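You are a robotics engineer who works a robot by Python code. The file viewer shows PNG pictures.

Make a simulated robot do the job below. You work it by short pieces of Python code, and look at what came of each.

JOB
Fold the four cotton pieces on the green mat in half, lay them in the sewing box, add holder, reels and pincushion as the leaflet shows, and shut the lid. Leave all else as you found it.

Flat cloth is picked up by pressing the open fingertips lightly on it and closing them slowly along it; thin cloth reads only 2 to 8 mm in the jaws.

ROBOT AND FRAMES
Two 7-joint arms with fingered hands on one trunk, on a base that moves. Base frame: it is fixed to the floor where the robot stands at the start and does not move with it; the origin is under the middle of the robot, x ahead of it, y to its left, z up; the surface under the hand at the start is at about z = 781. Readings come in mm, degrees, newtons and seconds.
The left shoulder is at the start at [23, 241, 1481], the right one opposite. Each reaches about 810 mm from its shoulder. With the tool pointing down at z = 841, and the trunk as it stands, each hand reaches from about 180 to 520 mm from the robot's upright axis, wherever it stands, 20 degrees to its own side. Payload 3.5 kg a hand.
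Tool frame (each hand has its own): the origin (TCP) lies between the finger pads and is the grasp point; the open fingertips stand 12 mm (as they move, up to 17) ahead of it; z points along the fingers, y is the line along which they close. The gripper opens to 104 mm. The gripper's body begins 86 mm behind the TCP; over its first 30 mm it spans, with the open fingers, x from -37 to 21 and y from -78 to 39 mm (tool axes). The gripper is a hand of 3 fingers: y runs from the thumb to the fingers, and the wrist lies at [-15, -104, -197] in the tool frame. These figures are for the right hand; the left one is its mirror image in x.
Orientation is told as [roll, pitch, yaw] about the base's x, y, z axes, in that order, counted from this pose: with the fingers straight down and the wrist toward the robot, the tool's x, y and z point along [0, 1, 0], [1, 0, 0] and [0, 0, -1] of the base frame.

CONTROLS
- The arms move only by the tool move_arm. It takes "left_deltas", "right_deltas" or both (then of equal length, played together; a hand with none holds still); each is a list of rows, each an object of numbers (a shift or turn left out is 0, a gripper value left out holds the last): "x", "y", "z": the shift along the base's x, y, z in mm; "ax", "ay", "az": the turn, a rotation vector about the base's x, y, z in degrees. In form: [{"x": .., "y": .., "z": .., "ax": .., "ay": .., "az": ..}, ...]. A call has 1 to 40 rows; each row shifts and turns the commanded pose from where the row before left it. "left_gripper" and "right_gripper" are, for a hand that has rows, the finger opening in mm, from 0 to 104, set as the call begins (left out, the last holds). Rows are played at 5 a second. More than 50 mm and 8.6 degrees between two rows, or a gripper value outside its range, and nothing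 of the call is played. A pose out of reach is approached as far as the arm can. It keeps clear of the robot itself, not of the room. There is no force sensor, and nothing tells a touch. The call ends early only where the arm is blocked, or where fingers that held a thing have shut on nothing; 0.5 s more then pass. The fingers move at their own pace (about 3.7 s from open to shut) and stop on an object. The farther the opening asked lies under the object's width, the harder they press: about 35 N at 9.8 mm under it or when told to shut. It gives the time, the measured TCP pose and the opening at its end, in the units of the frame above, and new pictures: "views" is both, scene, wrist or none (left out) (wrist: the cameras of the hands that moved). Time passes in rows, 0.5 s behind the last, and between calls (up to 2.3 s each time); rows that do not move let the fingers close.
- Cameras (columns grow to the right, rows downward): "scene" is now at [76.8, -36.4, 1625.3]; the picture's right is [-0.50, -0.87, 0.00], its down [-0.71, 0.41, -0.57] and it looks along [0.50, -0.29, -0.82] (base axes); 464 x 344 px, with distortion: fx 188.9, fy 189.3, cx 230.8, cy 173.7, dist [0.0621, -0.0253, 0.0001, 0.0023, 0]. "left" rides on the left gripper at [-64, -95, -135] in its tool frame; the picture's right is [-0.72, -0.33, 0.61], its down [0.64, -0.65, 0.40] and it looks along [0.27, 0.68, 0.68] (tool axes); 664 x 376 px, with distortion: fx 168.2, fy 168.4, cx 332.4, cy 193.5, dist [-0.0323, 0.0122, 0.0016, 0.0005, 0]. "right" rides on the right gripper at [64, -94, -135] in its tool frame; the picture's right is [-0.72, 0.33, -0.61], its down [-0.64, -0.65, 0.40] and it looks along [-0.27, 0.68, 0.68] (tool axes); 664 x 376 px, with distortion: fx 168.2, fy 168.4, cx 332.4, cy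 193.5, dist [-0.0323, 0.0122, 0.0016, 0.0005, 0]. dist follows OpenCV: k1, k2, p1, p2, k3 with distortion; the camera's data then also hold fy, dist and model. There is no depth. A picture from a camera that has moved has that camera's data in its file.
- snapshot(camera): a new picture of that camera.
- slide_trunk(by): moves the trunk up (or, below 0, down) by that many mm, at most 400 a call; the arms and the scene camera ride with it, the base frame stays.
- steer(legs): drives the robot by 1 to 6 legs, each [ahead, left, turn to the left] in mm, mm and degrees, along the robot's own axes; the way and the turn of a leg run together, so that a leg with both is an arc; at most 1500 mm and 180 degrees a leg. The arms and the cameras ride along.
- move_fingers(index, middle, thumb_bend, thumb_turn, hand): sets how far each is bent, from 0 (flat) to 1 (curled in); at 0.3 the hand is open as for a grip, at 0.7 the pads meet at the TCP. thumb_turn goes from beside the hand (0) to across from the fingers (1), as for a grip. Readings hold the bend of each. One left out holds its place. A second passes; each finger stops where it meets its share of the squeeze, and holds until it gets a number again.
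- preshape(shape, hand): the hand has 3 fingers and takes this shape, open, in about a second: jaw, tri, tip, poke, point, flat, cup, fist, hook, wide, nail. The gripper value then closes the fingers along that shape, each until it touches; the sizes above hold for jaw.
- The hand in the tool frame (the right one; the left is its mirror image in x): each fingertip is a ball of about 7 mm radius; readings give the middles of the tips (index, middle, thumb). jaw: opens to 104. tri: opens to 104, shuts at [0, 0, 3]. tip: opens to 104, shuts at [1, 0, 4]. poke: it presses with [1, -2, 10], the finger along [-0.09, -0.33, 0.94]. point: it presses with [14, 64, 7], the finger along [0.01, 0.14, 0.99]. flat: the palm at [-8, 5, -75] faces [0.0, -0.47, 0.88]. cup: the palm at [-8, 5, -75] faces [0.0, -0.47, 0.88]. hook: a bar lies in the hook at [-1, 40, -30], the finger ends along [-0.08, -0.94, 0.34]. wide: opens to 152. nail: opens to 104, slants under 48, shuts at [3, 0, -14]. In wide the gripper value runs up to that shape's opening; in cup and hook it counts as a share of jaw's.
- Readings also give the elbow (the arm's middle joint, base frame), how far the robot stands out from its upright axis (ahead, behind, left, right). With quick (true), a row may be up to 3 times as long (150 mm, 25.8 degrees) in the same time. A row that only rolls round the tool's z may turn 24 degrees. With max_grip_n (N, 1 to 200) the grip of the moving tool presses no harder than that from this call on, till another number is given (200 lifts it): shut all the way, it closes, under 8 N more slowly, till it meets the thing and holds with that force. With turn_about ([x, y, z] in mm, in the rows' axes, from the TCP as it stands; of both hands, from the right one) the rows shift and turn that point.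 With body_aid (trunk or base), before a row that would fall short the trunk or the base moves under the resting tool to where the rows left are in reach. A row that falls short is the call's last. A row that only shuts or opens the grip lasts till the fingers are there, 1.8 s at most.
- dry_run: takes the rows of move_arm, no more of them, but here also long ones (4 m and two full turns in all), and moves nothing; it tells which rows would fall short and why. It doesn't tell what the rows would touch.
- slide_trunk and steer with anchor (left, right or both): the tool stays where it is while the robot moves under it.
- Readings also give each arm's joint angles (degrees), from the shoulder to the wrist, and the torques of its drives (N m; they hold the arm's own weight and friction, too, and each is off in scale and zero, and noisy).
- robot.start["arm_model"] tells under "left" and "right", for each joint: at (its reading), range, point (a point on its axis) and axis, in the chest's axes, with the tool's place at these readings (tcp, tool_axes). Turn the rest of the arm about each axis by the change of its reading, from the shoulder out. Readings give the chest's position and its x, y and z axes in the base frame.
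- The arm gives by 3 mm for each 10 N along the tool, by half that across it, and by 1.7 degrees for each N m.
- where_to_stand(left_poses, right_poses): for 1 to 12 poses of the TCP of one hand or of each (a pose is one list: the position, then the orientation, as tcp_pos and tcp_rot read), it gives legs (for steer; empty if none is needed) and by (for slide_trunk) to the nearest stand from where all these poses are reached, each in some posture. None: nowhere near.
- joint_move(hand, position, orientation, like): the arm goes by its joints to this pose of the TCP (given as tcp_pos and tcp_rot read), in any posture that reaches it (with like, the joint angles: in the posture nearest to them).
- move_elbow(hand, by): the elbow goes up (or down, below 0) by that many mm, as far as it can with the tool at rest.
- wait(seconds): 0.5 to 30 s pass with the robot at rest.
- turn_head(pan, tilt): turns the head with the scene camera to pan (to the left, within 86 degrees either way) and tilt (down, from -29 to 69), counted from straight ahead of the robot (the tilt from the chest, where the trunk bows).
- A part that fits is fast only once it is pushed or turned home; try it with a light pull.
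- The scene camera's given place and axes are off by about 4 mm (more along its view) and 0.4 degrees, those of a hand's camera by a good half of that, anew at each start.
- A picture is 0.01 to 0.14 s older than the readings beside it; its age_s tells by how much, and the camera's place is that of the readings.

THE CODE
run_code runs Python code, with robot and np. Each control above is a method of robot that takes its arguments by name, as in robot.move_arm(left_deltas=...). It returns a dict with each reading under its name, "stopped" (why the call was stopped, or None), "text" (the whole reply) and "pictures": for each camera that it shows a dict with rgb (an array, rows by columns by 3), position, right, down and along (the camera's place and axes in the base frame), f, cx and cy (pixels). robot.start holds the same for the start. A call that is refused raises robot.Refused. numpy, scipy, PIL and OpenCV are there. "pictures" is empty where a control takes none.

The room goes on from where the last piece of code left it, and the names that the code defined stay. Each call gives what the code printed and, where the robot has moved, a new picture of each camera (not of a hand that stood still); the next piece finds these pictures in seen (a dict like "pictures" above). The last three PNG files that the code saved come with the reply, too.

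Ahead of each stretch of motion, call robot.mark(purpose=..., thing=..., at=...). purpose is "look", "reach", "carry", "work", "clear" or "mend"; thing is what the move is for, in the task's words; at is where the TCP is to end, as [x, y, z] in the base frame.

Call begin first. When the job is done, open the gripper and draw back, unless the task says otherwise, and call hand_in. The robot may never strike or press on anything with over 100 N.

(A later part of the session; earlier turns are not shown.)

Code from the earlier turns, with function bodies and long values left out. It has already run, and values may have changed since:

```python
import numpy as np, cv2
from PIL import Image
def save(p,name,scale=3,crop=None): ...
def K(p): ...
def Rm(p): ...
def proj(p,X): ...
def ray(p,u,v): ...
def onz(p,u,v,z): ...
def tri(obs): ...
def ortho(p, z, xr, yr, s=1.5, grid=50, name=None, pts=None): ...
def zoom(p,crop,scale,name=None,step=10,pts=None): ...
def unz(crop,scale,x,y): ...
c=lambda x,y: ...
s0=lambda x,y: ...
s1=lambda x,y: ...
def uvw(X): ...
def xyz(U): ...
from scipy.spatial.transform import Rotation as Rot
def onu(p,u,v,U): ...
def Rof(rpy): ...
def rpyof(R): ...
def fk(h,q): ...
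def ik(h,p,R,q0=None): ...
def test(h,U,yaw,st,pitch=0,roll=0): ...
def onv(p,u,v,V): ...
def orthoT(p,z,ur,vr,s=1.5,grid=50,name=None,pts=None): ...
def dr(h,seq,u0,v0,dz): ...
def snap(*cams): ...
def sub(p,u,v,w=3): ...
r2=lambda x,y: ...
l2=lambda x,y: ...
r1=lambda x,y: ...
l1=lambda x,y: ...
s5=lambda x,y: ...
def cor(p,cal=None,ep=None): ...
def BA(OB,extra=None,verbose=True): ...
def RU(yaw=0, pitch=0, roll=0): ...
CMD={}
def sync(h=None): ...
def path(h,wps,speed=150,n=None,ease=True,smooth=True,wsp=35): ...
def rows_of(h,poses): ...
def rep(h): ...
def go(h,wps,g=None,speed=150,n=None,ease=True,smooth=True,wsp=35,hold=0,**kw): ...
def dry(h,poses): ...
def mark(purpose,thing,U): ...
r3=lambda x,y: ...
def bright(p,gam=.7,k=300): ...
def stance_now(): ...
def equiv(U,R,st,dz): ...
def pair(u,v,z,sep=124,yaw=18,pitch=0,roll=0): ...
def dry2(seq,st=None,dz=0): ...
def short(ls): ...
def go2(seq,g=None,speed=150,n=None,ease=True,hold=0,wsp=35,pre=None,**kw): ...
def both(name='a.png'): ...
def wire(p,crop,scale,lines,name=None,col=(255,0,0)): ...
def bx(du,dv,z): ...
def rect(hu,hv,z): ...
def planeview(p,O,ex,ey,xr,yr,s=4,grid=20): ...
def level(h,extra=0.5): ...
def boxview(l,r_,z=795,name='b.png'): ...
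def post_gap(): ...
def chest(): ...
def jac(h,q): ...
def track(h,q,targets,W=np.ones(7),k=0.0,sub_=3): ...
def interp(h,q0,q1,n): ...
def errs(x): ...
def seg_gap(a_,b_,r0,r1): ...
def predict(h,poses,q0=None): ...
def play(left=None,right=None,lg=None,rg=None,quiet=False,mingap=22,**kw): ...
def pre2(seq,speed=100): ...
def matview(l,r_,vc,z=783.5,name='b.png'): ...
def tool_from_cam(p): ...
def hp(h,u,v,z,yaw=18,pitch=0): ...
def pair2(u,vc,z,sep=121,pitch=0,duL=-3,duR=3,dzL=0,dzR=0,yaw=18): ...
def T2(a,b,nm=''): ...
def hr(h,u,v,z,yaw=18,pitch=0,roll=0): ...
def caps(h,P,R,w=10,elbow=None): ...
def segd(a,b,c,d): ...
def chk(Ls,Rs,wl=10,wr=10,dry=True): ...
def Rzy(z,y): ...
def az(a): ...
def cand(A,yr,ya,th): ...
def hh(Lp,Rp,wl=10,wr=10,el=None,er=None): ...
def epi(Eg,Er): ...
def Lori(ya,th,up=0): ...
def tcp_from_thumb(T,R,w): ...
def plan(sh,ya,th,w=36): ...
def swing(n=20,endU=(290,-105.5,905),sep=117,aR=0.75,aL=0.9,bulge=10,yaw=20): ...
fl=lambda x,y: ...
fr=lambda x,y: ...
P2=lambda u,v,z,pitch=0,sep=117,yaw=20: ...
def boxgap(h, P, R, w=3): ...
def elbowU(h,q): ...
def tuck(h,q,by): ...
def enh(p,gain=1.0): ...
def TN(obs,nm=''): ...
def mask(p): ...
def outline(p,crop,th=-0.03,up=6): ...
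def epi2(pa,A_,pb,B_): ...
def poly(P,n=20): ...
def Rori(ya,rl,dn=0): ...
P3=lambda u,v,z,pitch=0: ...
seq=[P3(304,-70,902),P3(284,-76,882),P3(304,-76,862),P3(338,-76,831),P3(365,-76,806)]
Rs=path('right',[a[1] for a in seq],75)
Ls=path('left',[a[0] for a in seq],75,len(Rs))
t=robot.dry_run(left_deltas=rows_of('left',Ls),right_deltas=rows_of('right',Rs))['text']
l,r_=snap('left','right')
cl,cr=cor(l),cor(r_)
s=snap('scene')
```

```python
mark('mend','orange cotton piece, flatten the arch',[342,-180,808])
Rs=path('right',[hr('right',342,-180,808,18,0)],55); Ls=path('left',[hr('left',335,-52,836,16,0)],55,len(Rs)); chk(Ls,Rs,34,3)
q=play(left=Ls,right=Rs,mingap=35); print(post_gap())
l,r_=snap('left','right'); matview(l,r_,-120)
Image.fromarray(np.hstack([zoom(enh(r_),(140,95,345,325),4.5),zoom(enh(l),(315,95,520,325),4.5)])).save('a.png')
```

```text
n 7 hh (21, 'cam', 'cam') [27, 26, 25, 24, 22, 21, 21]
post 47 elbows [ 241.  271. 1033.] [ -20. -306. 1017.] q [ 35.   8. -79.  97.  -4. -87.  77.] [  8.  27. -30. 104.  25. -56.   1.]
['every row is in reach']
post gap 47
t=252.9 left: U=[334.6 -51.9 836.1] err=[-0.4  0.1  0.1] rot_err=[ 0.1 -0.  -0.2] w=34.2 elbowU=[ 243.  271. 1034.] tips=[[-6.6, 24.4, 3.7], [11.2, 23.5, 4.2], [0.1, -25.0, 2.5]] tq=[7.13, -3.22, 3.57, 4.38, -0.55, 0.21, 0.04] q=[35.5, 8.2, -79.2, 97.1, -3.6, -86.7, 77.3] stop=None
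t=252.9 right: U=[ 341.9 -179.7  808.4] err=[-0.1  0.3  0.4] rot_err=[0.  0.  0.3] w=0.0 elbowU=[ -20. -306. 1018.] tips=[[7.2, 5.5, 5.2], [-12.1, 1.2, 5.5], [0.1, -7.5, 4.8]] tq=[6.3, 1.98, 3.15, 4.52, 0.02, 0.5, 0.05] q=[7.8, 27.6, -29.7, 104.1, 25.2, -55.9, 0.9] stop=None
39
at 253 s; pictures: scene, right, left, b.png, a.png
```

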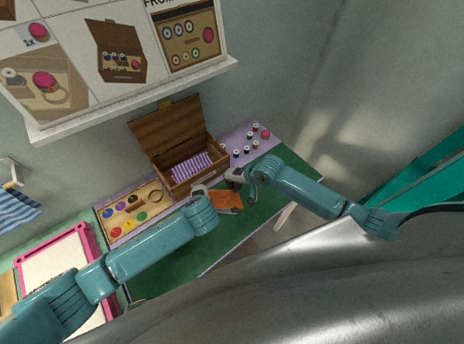

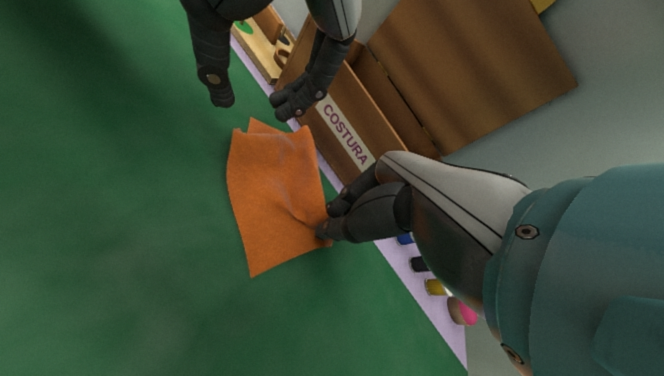

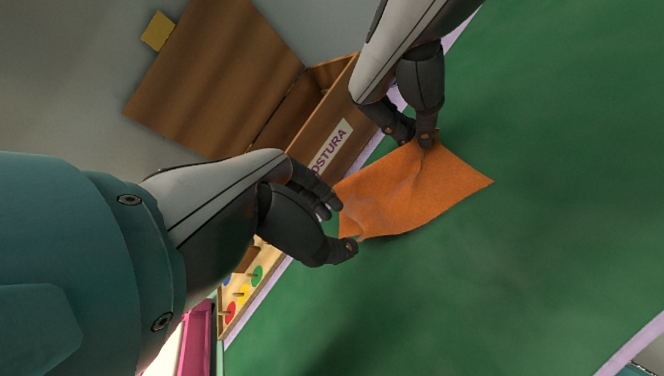

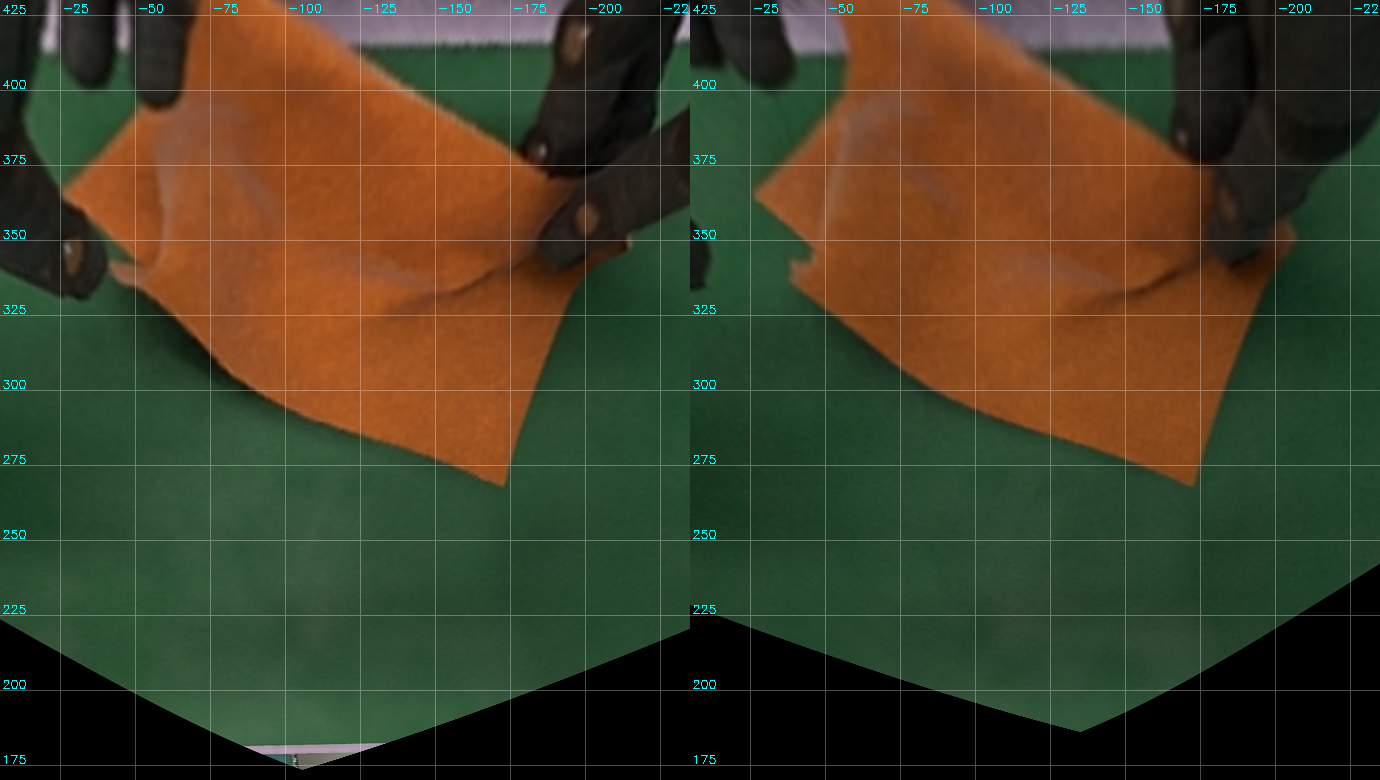

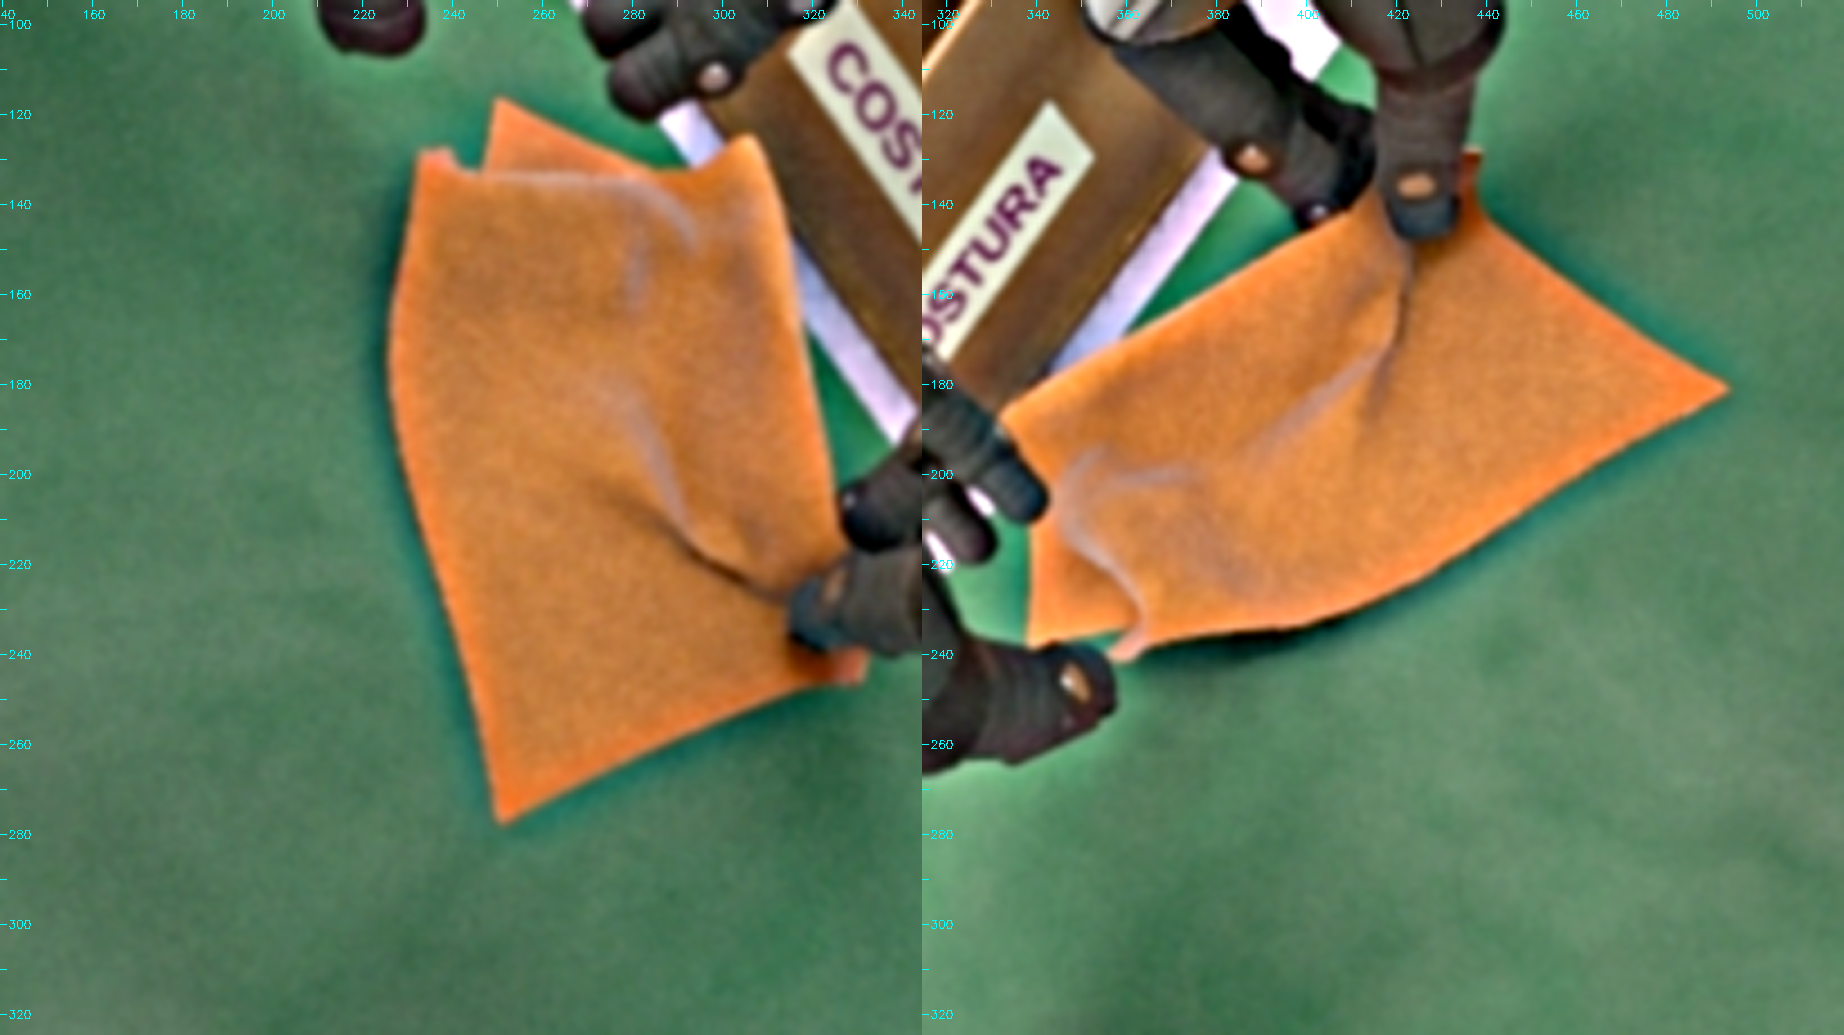

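```python
cl,cr=cor(l),cor(r_)
A_=TN([(cr,249.7,115.5),(cl,338,238.5)],'A'); B_=TN([(cr,239,127),(cl,356,241)],'B'); CL_=TN([(cr,306.5,124),(cl,331.5,187)],'CL'); NR_=TN([(cr,250,278),(cl,494,181)],'NR')
def lpose(T,psi,w,z,pitch=0,roll=4):
    R=RU(psi,pitch,roll); U=np.array([T[0],T[1],0.])-uvw(R@np.array([0,-(w/2+7.7),2.5])); U[2]=z; return (U,R)
PV=np.array([342,-180.]); T0=np.array([364,-37.])
rot2=lambda p,a: PV+Rot.from_euler('z',a,degrees=True).as_matrix()[:2,:2]@(p-PV)
down=[lpose(T0,-58,14,812),lpose(T0,-58,14,792.7)]
arc=[lpose(rot2(T0,a),-58+a,14,792.7) for a in np.linspace(4,27,6)]
T1=rot2(T0,27); push=[lpose(T1,-31+19*s,14+20*s,792.7) for s in (.33,.66,1)]
Ls=path('left',down+arc+push,50); chk(Ls,[CMD['right']],20,3); print(min(boxgap('left',*p,14) for p in Ls),T1)
```

```text
A [365.2 -24.9 783.5] [array([ 0.1, -0. ]), array([0. , 0.1])]
B [338.2 -42.6 789.5] [array([-0.6,  0.2]), array([-0.4, -0.4])]
CL [391.7 -76.3 825.9] [array([ 0.5, -0.2]), array([0.3, 0.4])]
NR [ 267.4 -172.5  784.2] [array([ 0.2, -0.2]), array([0.3, 0.1])]
n 22 hh (10, 'cam', 'cam') [22, 26, 32, 41, 52, 59, 55, 51, 50, 51, 52, 55, 58, 60, 62, 56, 49, 35, 23, 16, 11, 10]
post 47 elbows [ 213.  254. 1020.] [ -21. -306. 1018.] q [ 30.   4. -79.  88. -11. -86.  79.] [  8.  28. -30. 104.  25. -56.   1.]
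['every row is in reach']
(np.float64(10.1), 'fing2', 'front') [296.68150207 -42.59827605]
at 253 s; pictures: scene
```

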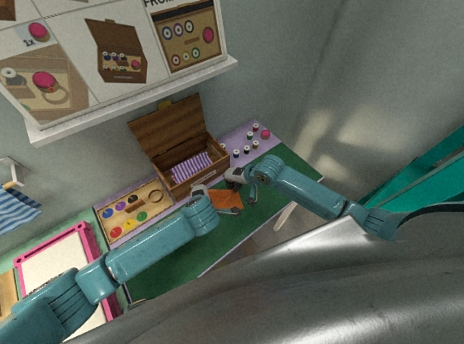

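```python
mark('mend','orange cotton piece, even up the left corners',[310,-50,793])
T0=np.array([364,-35.])
q=go('left',[lpose([352,-30],-40,20,826,3),lpose(T0,-58,14,810,5)],g=14,speed=60)
q=go('left',[lpose(T0,-58,14,793.6,5)],n=4,hold=1)
l,r_=snap('left','right'); Image.fromarray(np.hstack([zoom(enh(r_),(190,70,345,290),4.5),zoom(enh(l),(290,130,450,350),4.5)])).save('c.png')
arc=[lpose(rot2(T0,a),-58+a,14,793.6,5) for a in np.linspace(4,27,6)]
q=go('left',arc,speed=40)
l,r_=snap('left','right'); matview(l,r_,-120)
Image.fromarray(np.hstack([zoom(enh(r_),(140,95,345,325),4.5),zoom(enh(l),(315,95,520,325),4.5)])).save('a.png')
```

```text
t=254.7 left: U=[371.3 -47.2 810.4] err=[-0.2  0.1  0.4] rot_err=[ 0.  -0.2 -0.1] w=13.0 elbowU=[ 293.  325. 1075.] tips=[[-6.3, 13.6, 3.7], [10.8, 13.8, 4.6], [-0.3, -15.4, 2.8]] tq=[8.99, -0.66, 4.8, 3.4, -0.3, 0.42, 0.03] q=[46.7, 20.6, -88.9, 93.6, 10.4, -48.0, 47.9] stop=None
t=255.9 left: U=[371.2 -47.9 795.9] err=[-0.3 -0.6  2.3] rot_err=[-0.  -0.1  0. ] w=13.4 elbowU=[ 287.  321. 1069.] tips=[[-6.3, 13.6, 3.7], [10.8, 13.8, 4.6], [-0.3, -15.4, 2.8]] tq=[8.12, -0.83, 3.3, 2.57, -0.17, 0.08, -0.04] q=[45.3, 19.6, -88.9, 90.4, 9.1, -45.8, 48.1] stop=None
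t=258.6 left: U=[309.8 -49.2 796.2] err=[ 1.7 -0.8  2.6] rot_err=[-0.  -0.4  0. ] w=12.2 elbowU=[ 219.  291. 1019.] tips=[[-6.3, 13.6, 3.7], [10.8, 13.8, 4.6], [0.9, -14.4, 2.4]] tq=[3.38, -3.32, 0.9, 3.46, 0.3, 0.36, 0.18] q=[29.9, 11.0, -83.6, 95.5, -14.1, -74.7, 69.8] stop=None
at 259 s; pictures: scene, left, c.png, b.png, a.png
```

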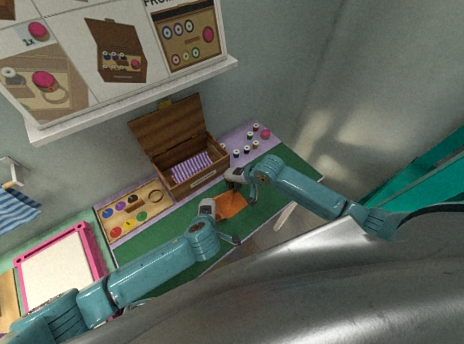

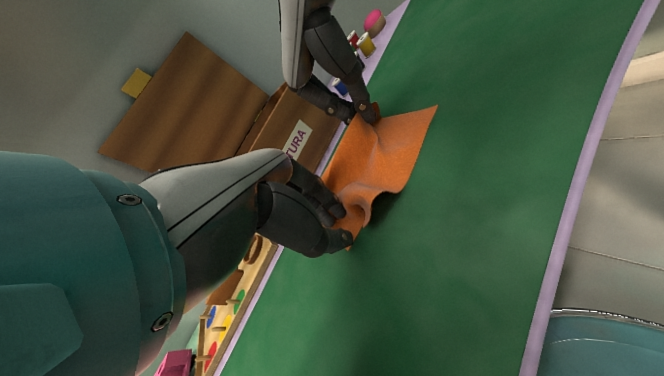

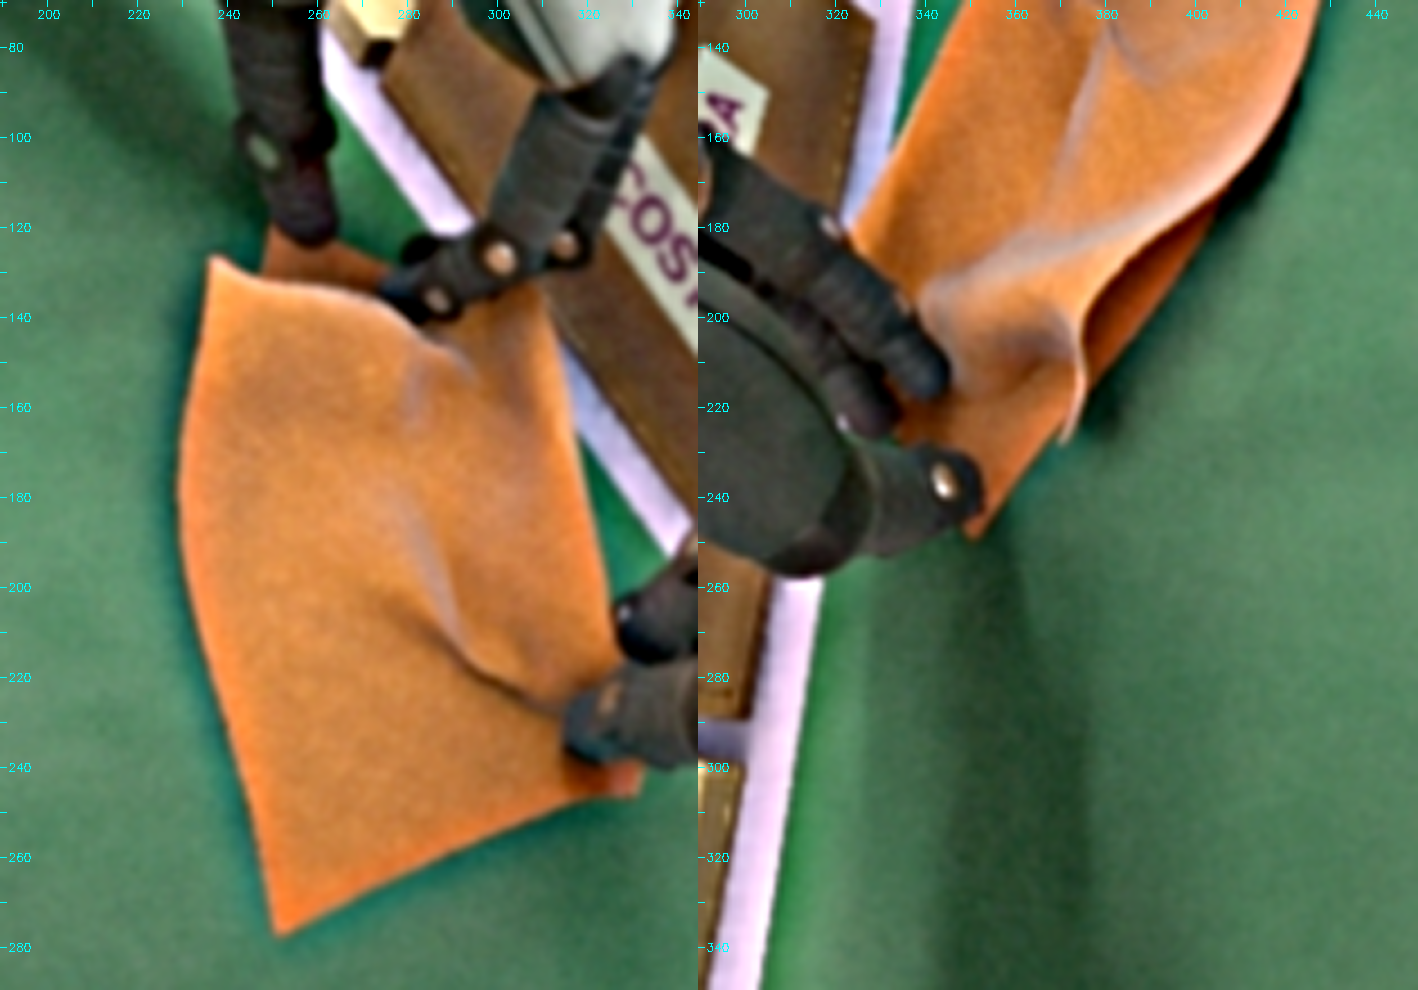

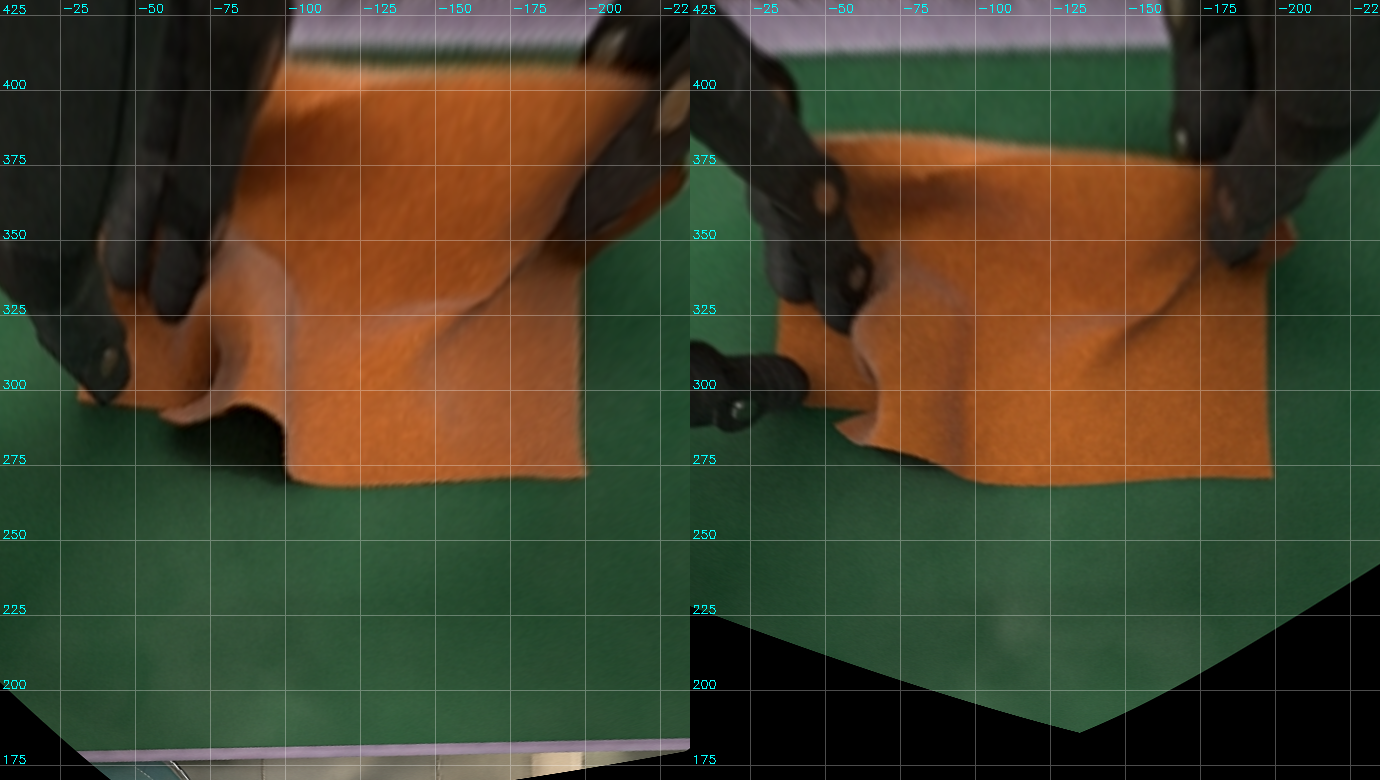

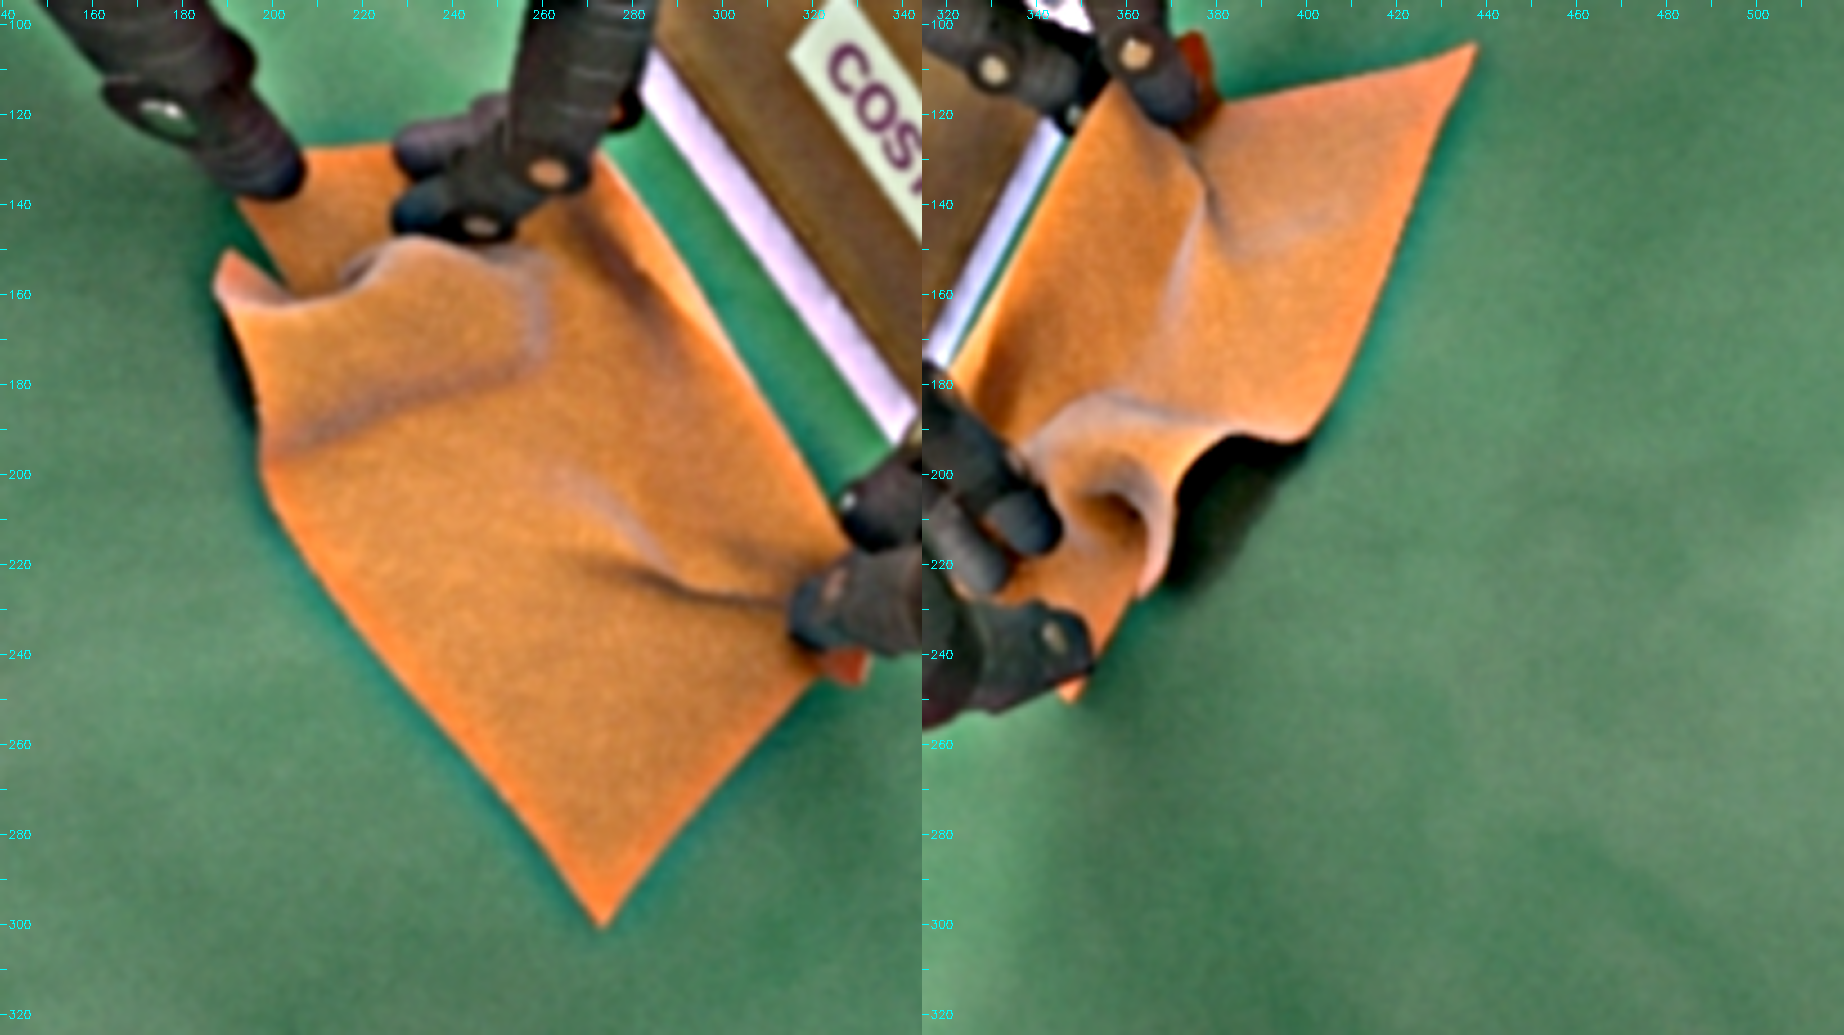

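```python
T1=rot2(T0,27)
q=go('left',[lpose(T1,-38,20,794.6,5)],n=2,g=20,hold=1)
q=go('left',[lpose(T1,-38,20,793.2,-0.5)],n=2,hold=1)
l,r_=snap('left','right'); Image.fromarray(np.hstack([zoom(enh(r_),(170,95,325,250),6),zoom(enh(l),(300,130,455,285),6)])).save('c.png')
q=go('left',[lpose(T1,-25,28,793.2,-0.5)],n=3,g=28,ease=False)
l,r_=snap('left','right'); matview(l,r_,-120)
Image.fromarray(np.hstack([zoom(enh(r_),(170,95,325,250),6),zoom(enh(l),(300,130,455,285),6)])).save('a.png')
```

```text
t=260.0 left: U=[308.8 -52.8 795.9] err=[-0.6 -1.1  1.3] rot_err=[-0.3  0.1  0.1] w=22.4 elbowU=[ 229.  301. 1024.] tips=[[-6.1, 15.4, 2.6], [10.9, 16.6, 3.3], [-0.8, -19.7, 3.2]] tq=[6.02, -1.89, 2.99, 3.85, -0.55, 0.14, 0.07] q=[31.8, 13.1, -84.5, 96.6, -10.6, -69.3, 65.4] stop=None
t=261.2 left: U=[309.6 -52.7 794.8] err=[-0.1 -0.9  1.6] rot_err=[-0.1 -0.   0.1] w=20.7 elbowU=[ 240.  289. 1031.] tips=[[-5.3, 16.2, 2.8], [10.5, 17.3, 3.8], [0.3, -17.5, 2.3]] tq=[5.85, -3.25, 2.85, 2.9, -0.15, 0.27, 0.01] q=[34.5, 11.4, -84.2, 94.7, -2.5, -71.6, 62.5] stop=None
t=262.3 left: U=[314.6 -51.6 795.2] err=[-0.8 -1.5  2. ] rot_err=[-0.4 -0.2  0. ] w=28.9 elbowU=[ 222.  272. 1022.] tips=[[-6.5, 23.3, 4.2], [11.2, 21.1, 4.3], [0.0, -21.9, 3.5]] tq=[5.75, -1.89, 2.94, 3.09, -0.42, -0.19, 0.02] q=[31.2, 7.6, -80.8, 92.0, -7.8, -79.2, 70.5] stop=None
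at 262 s; pictures: scene, left, c.png, b.png, a.png
```

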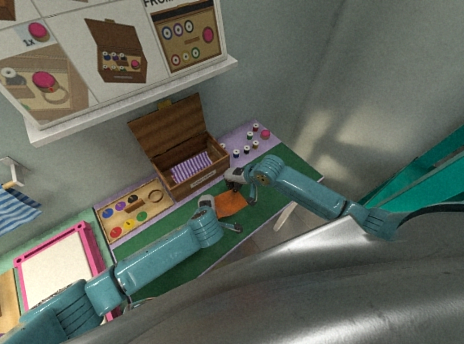

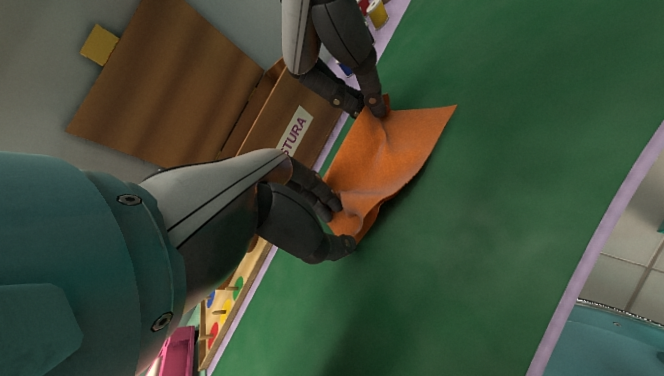

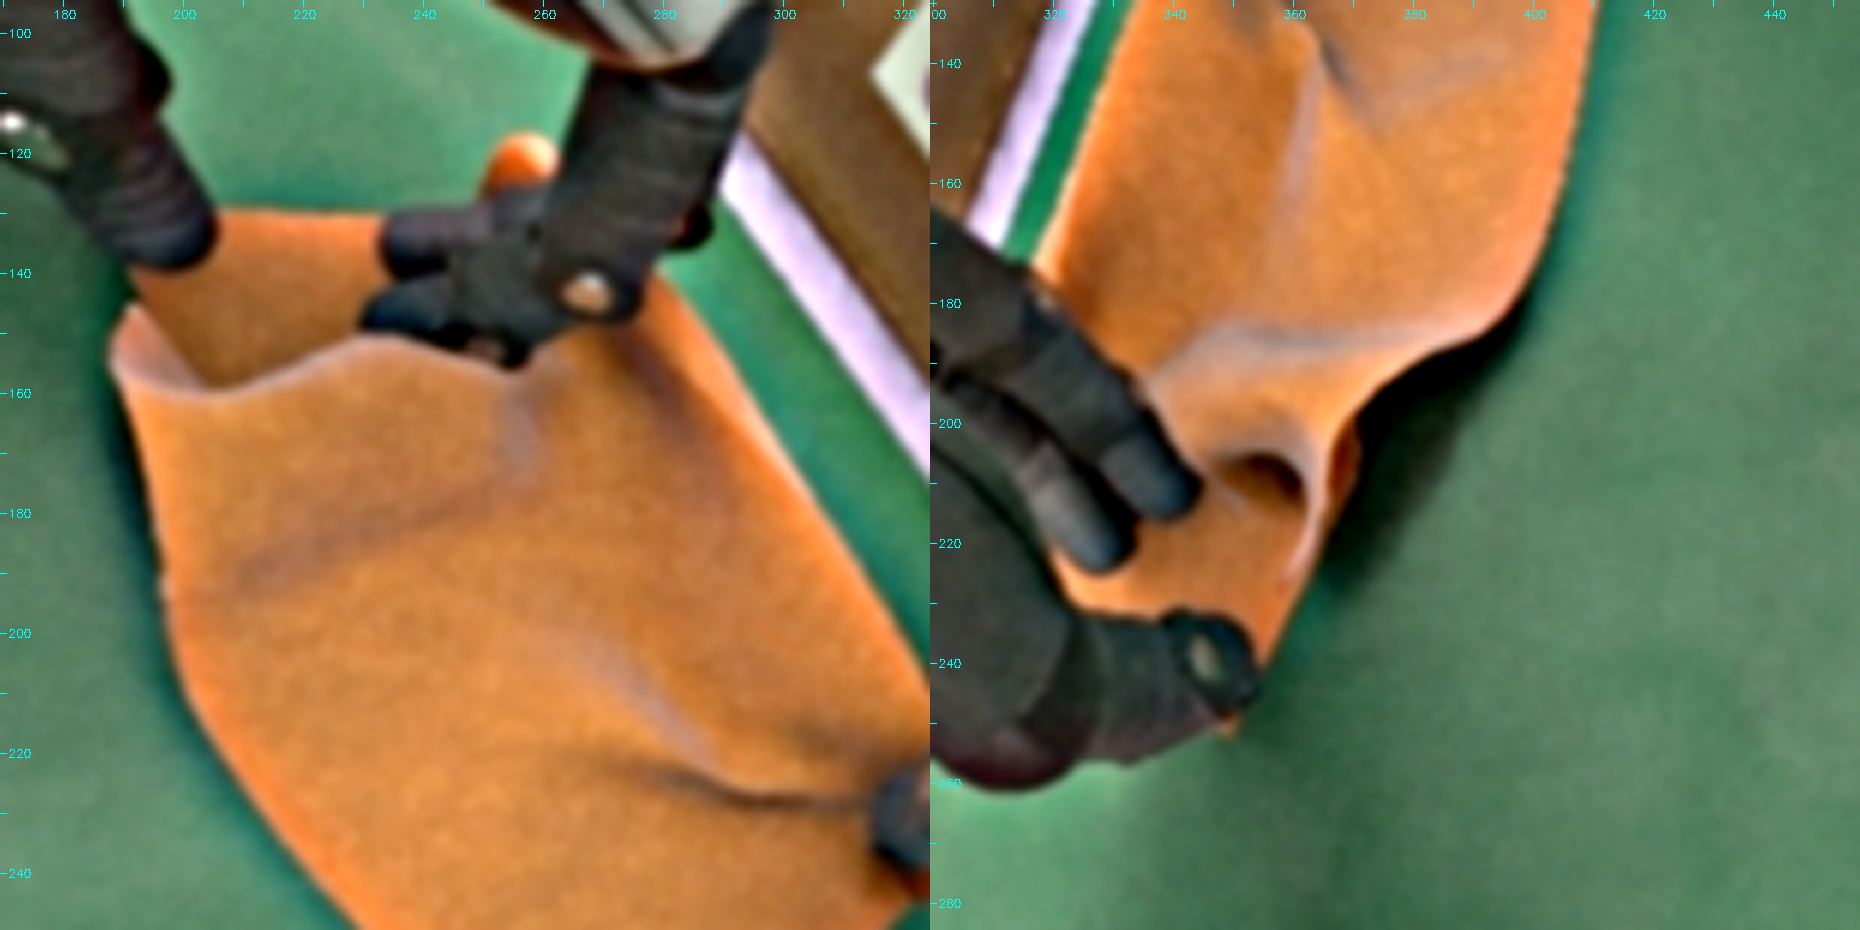

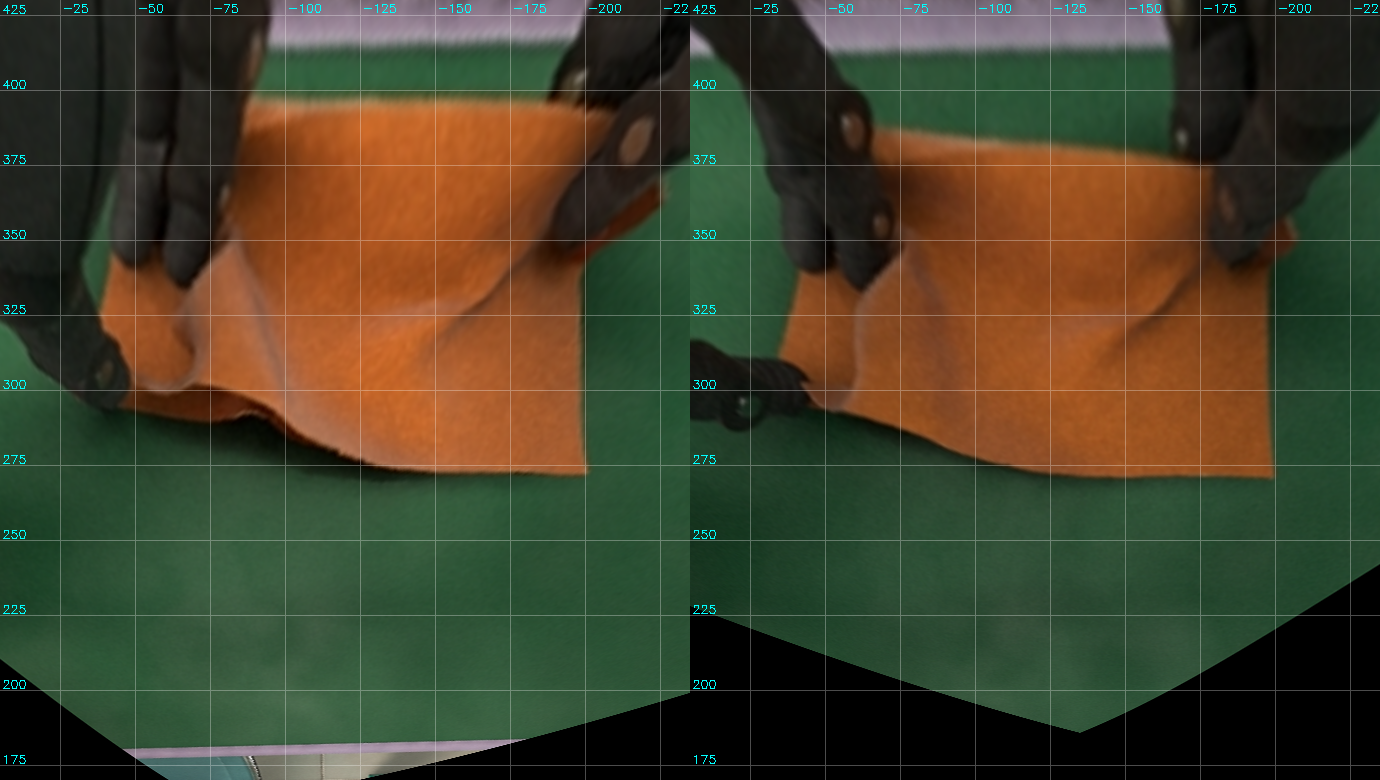

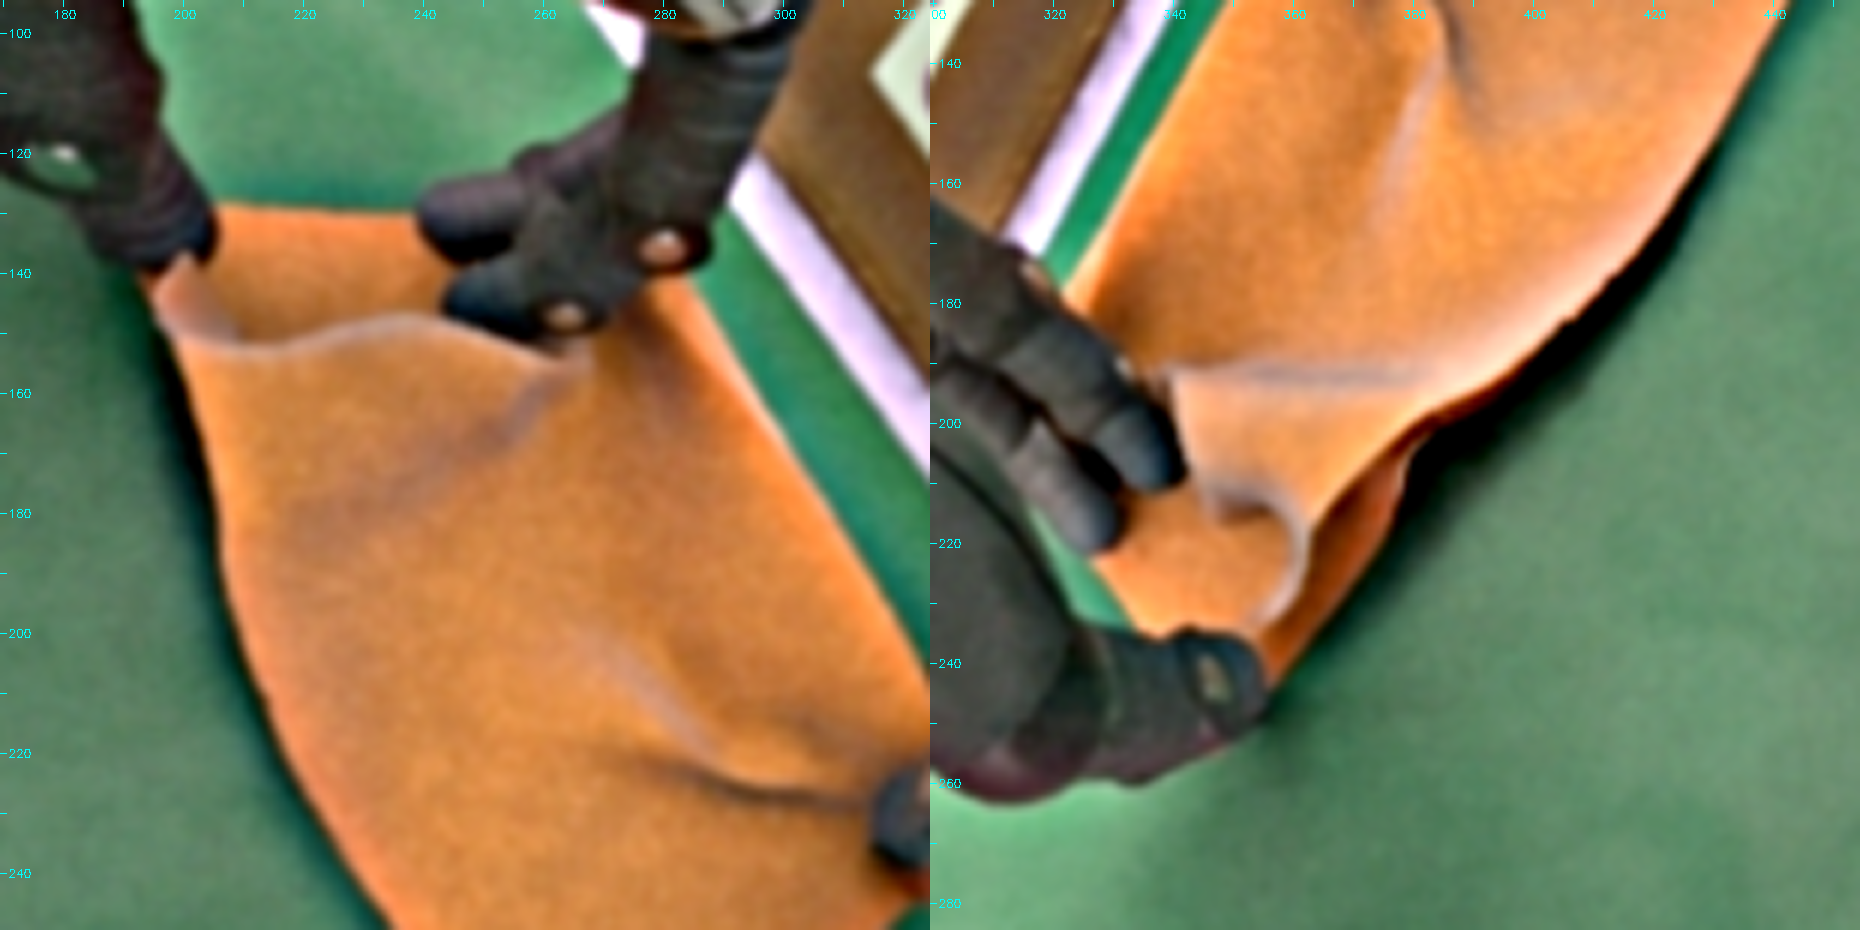

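```python
q=go('left',[lpose(T1+[0,2],-15,28,793.2,-0.5)],n=3,ease=False)
U0=uvw(CMD['left'][0])
q=go('left',[(U0+[0,0,18],None),hr('left',330,-56,838,18,0)],n=5,g=30)
l,r_=snap('left','right'); matview(l,r_,-120)
Image.fromarray(np.hstack([zoom(enh(r_),(170,95,345,310),5),zoom(enh(l),(310,115,485,330),5)])).save('a.png')
```

```text
t=263.1 left: U=[316.4 -46.2 795.6] err=[-0.3 -1.6  2.4] rot_err=[-0.4 -0.1 -0.4] w=27.7 elbowU=[ 210.  263. 1017.] tips=[[-6.0, 22.0, 4.0], [11.2, 21.1, 4.3], [0.0, -21.9, 3.5]] tq=[4.94, -2.55, 2.46, 2.72, -0.18, -0.33, -0.04] q=[28.9, 5.2, -78.3, 90.3, -11.0, -84.7, 76.0] stop=None
t=264.6 left: U=[329.8 -56.  838.2] err=[-0.2 -0.   0.2] rot_err=[ 0.2 -0.2  0.1] w=28.9 elbowU=[ 228.  270. 1025.] tips=[[-6.0, 22.0, 4.0], [11.0, 22.3, 4.1], [0.2, -22.6, 2.9]] tq=[6.98, -4.36, 2.92, 4.13, -0.59, 0.26, 0.02] q=[32.1, 7.2, -75.8, 97.7, -6.4, -86.3, 72.4] stop=None
at 265 s; pictures: scene, left, b.png, a.png
```

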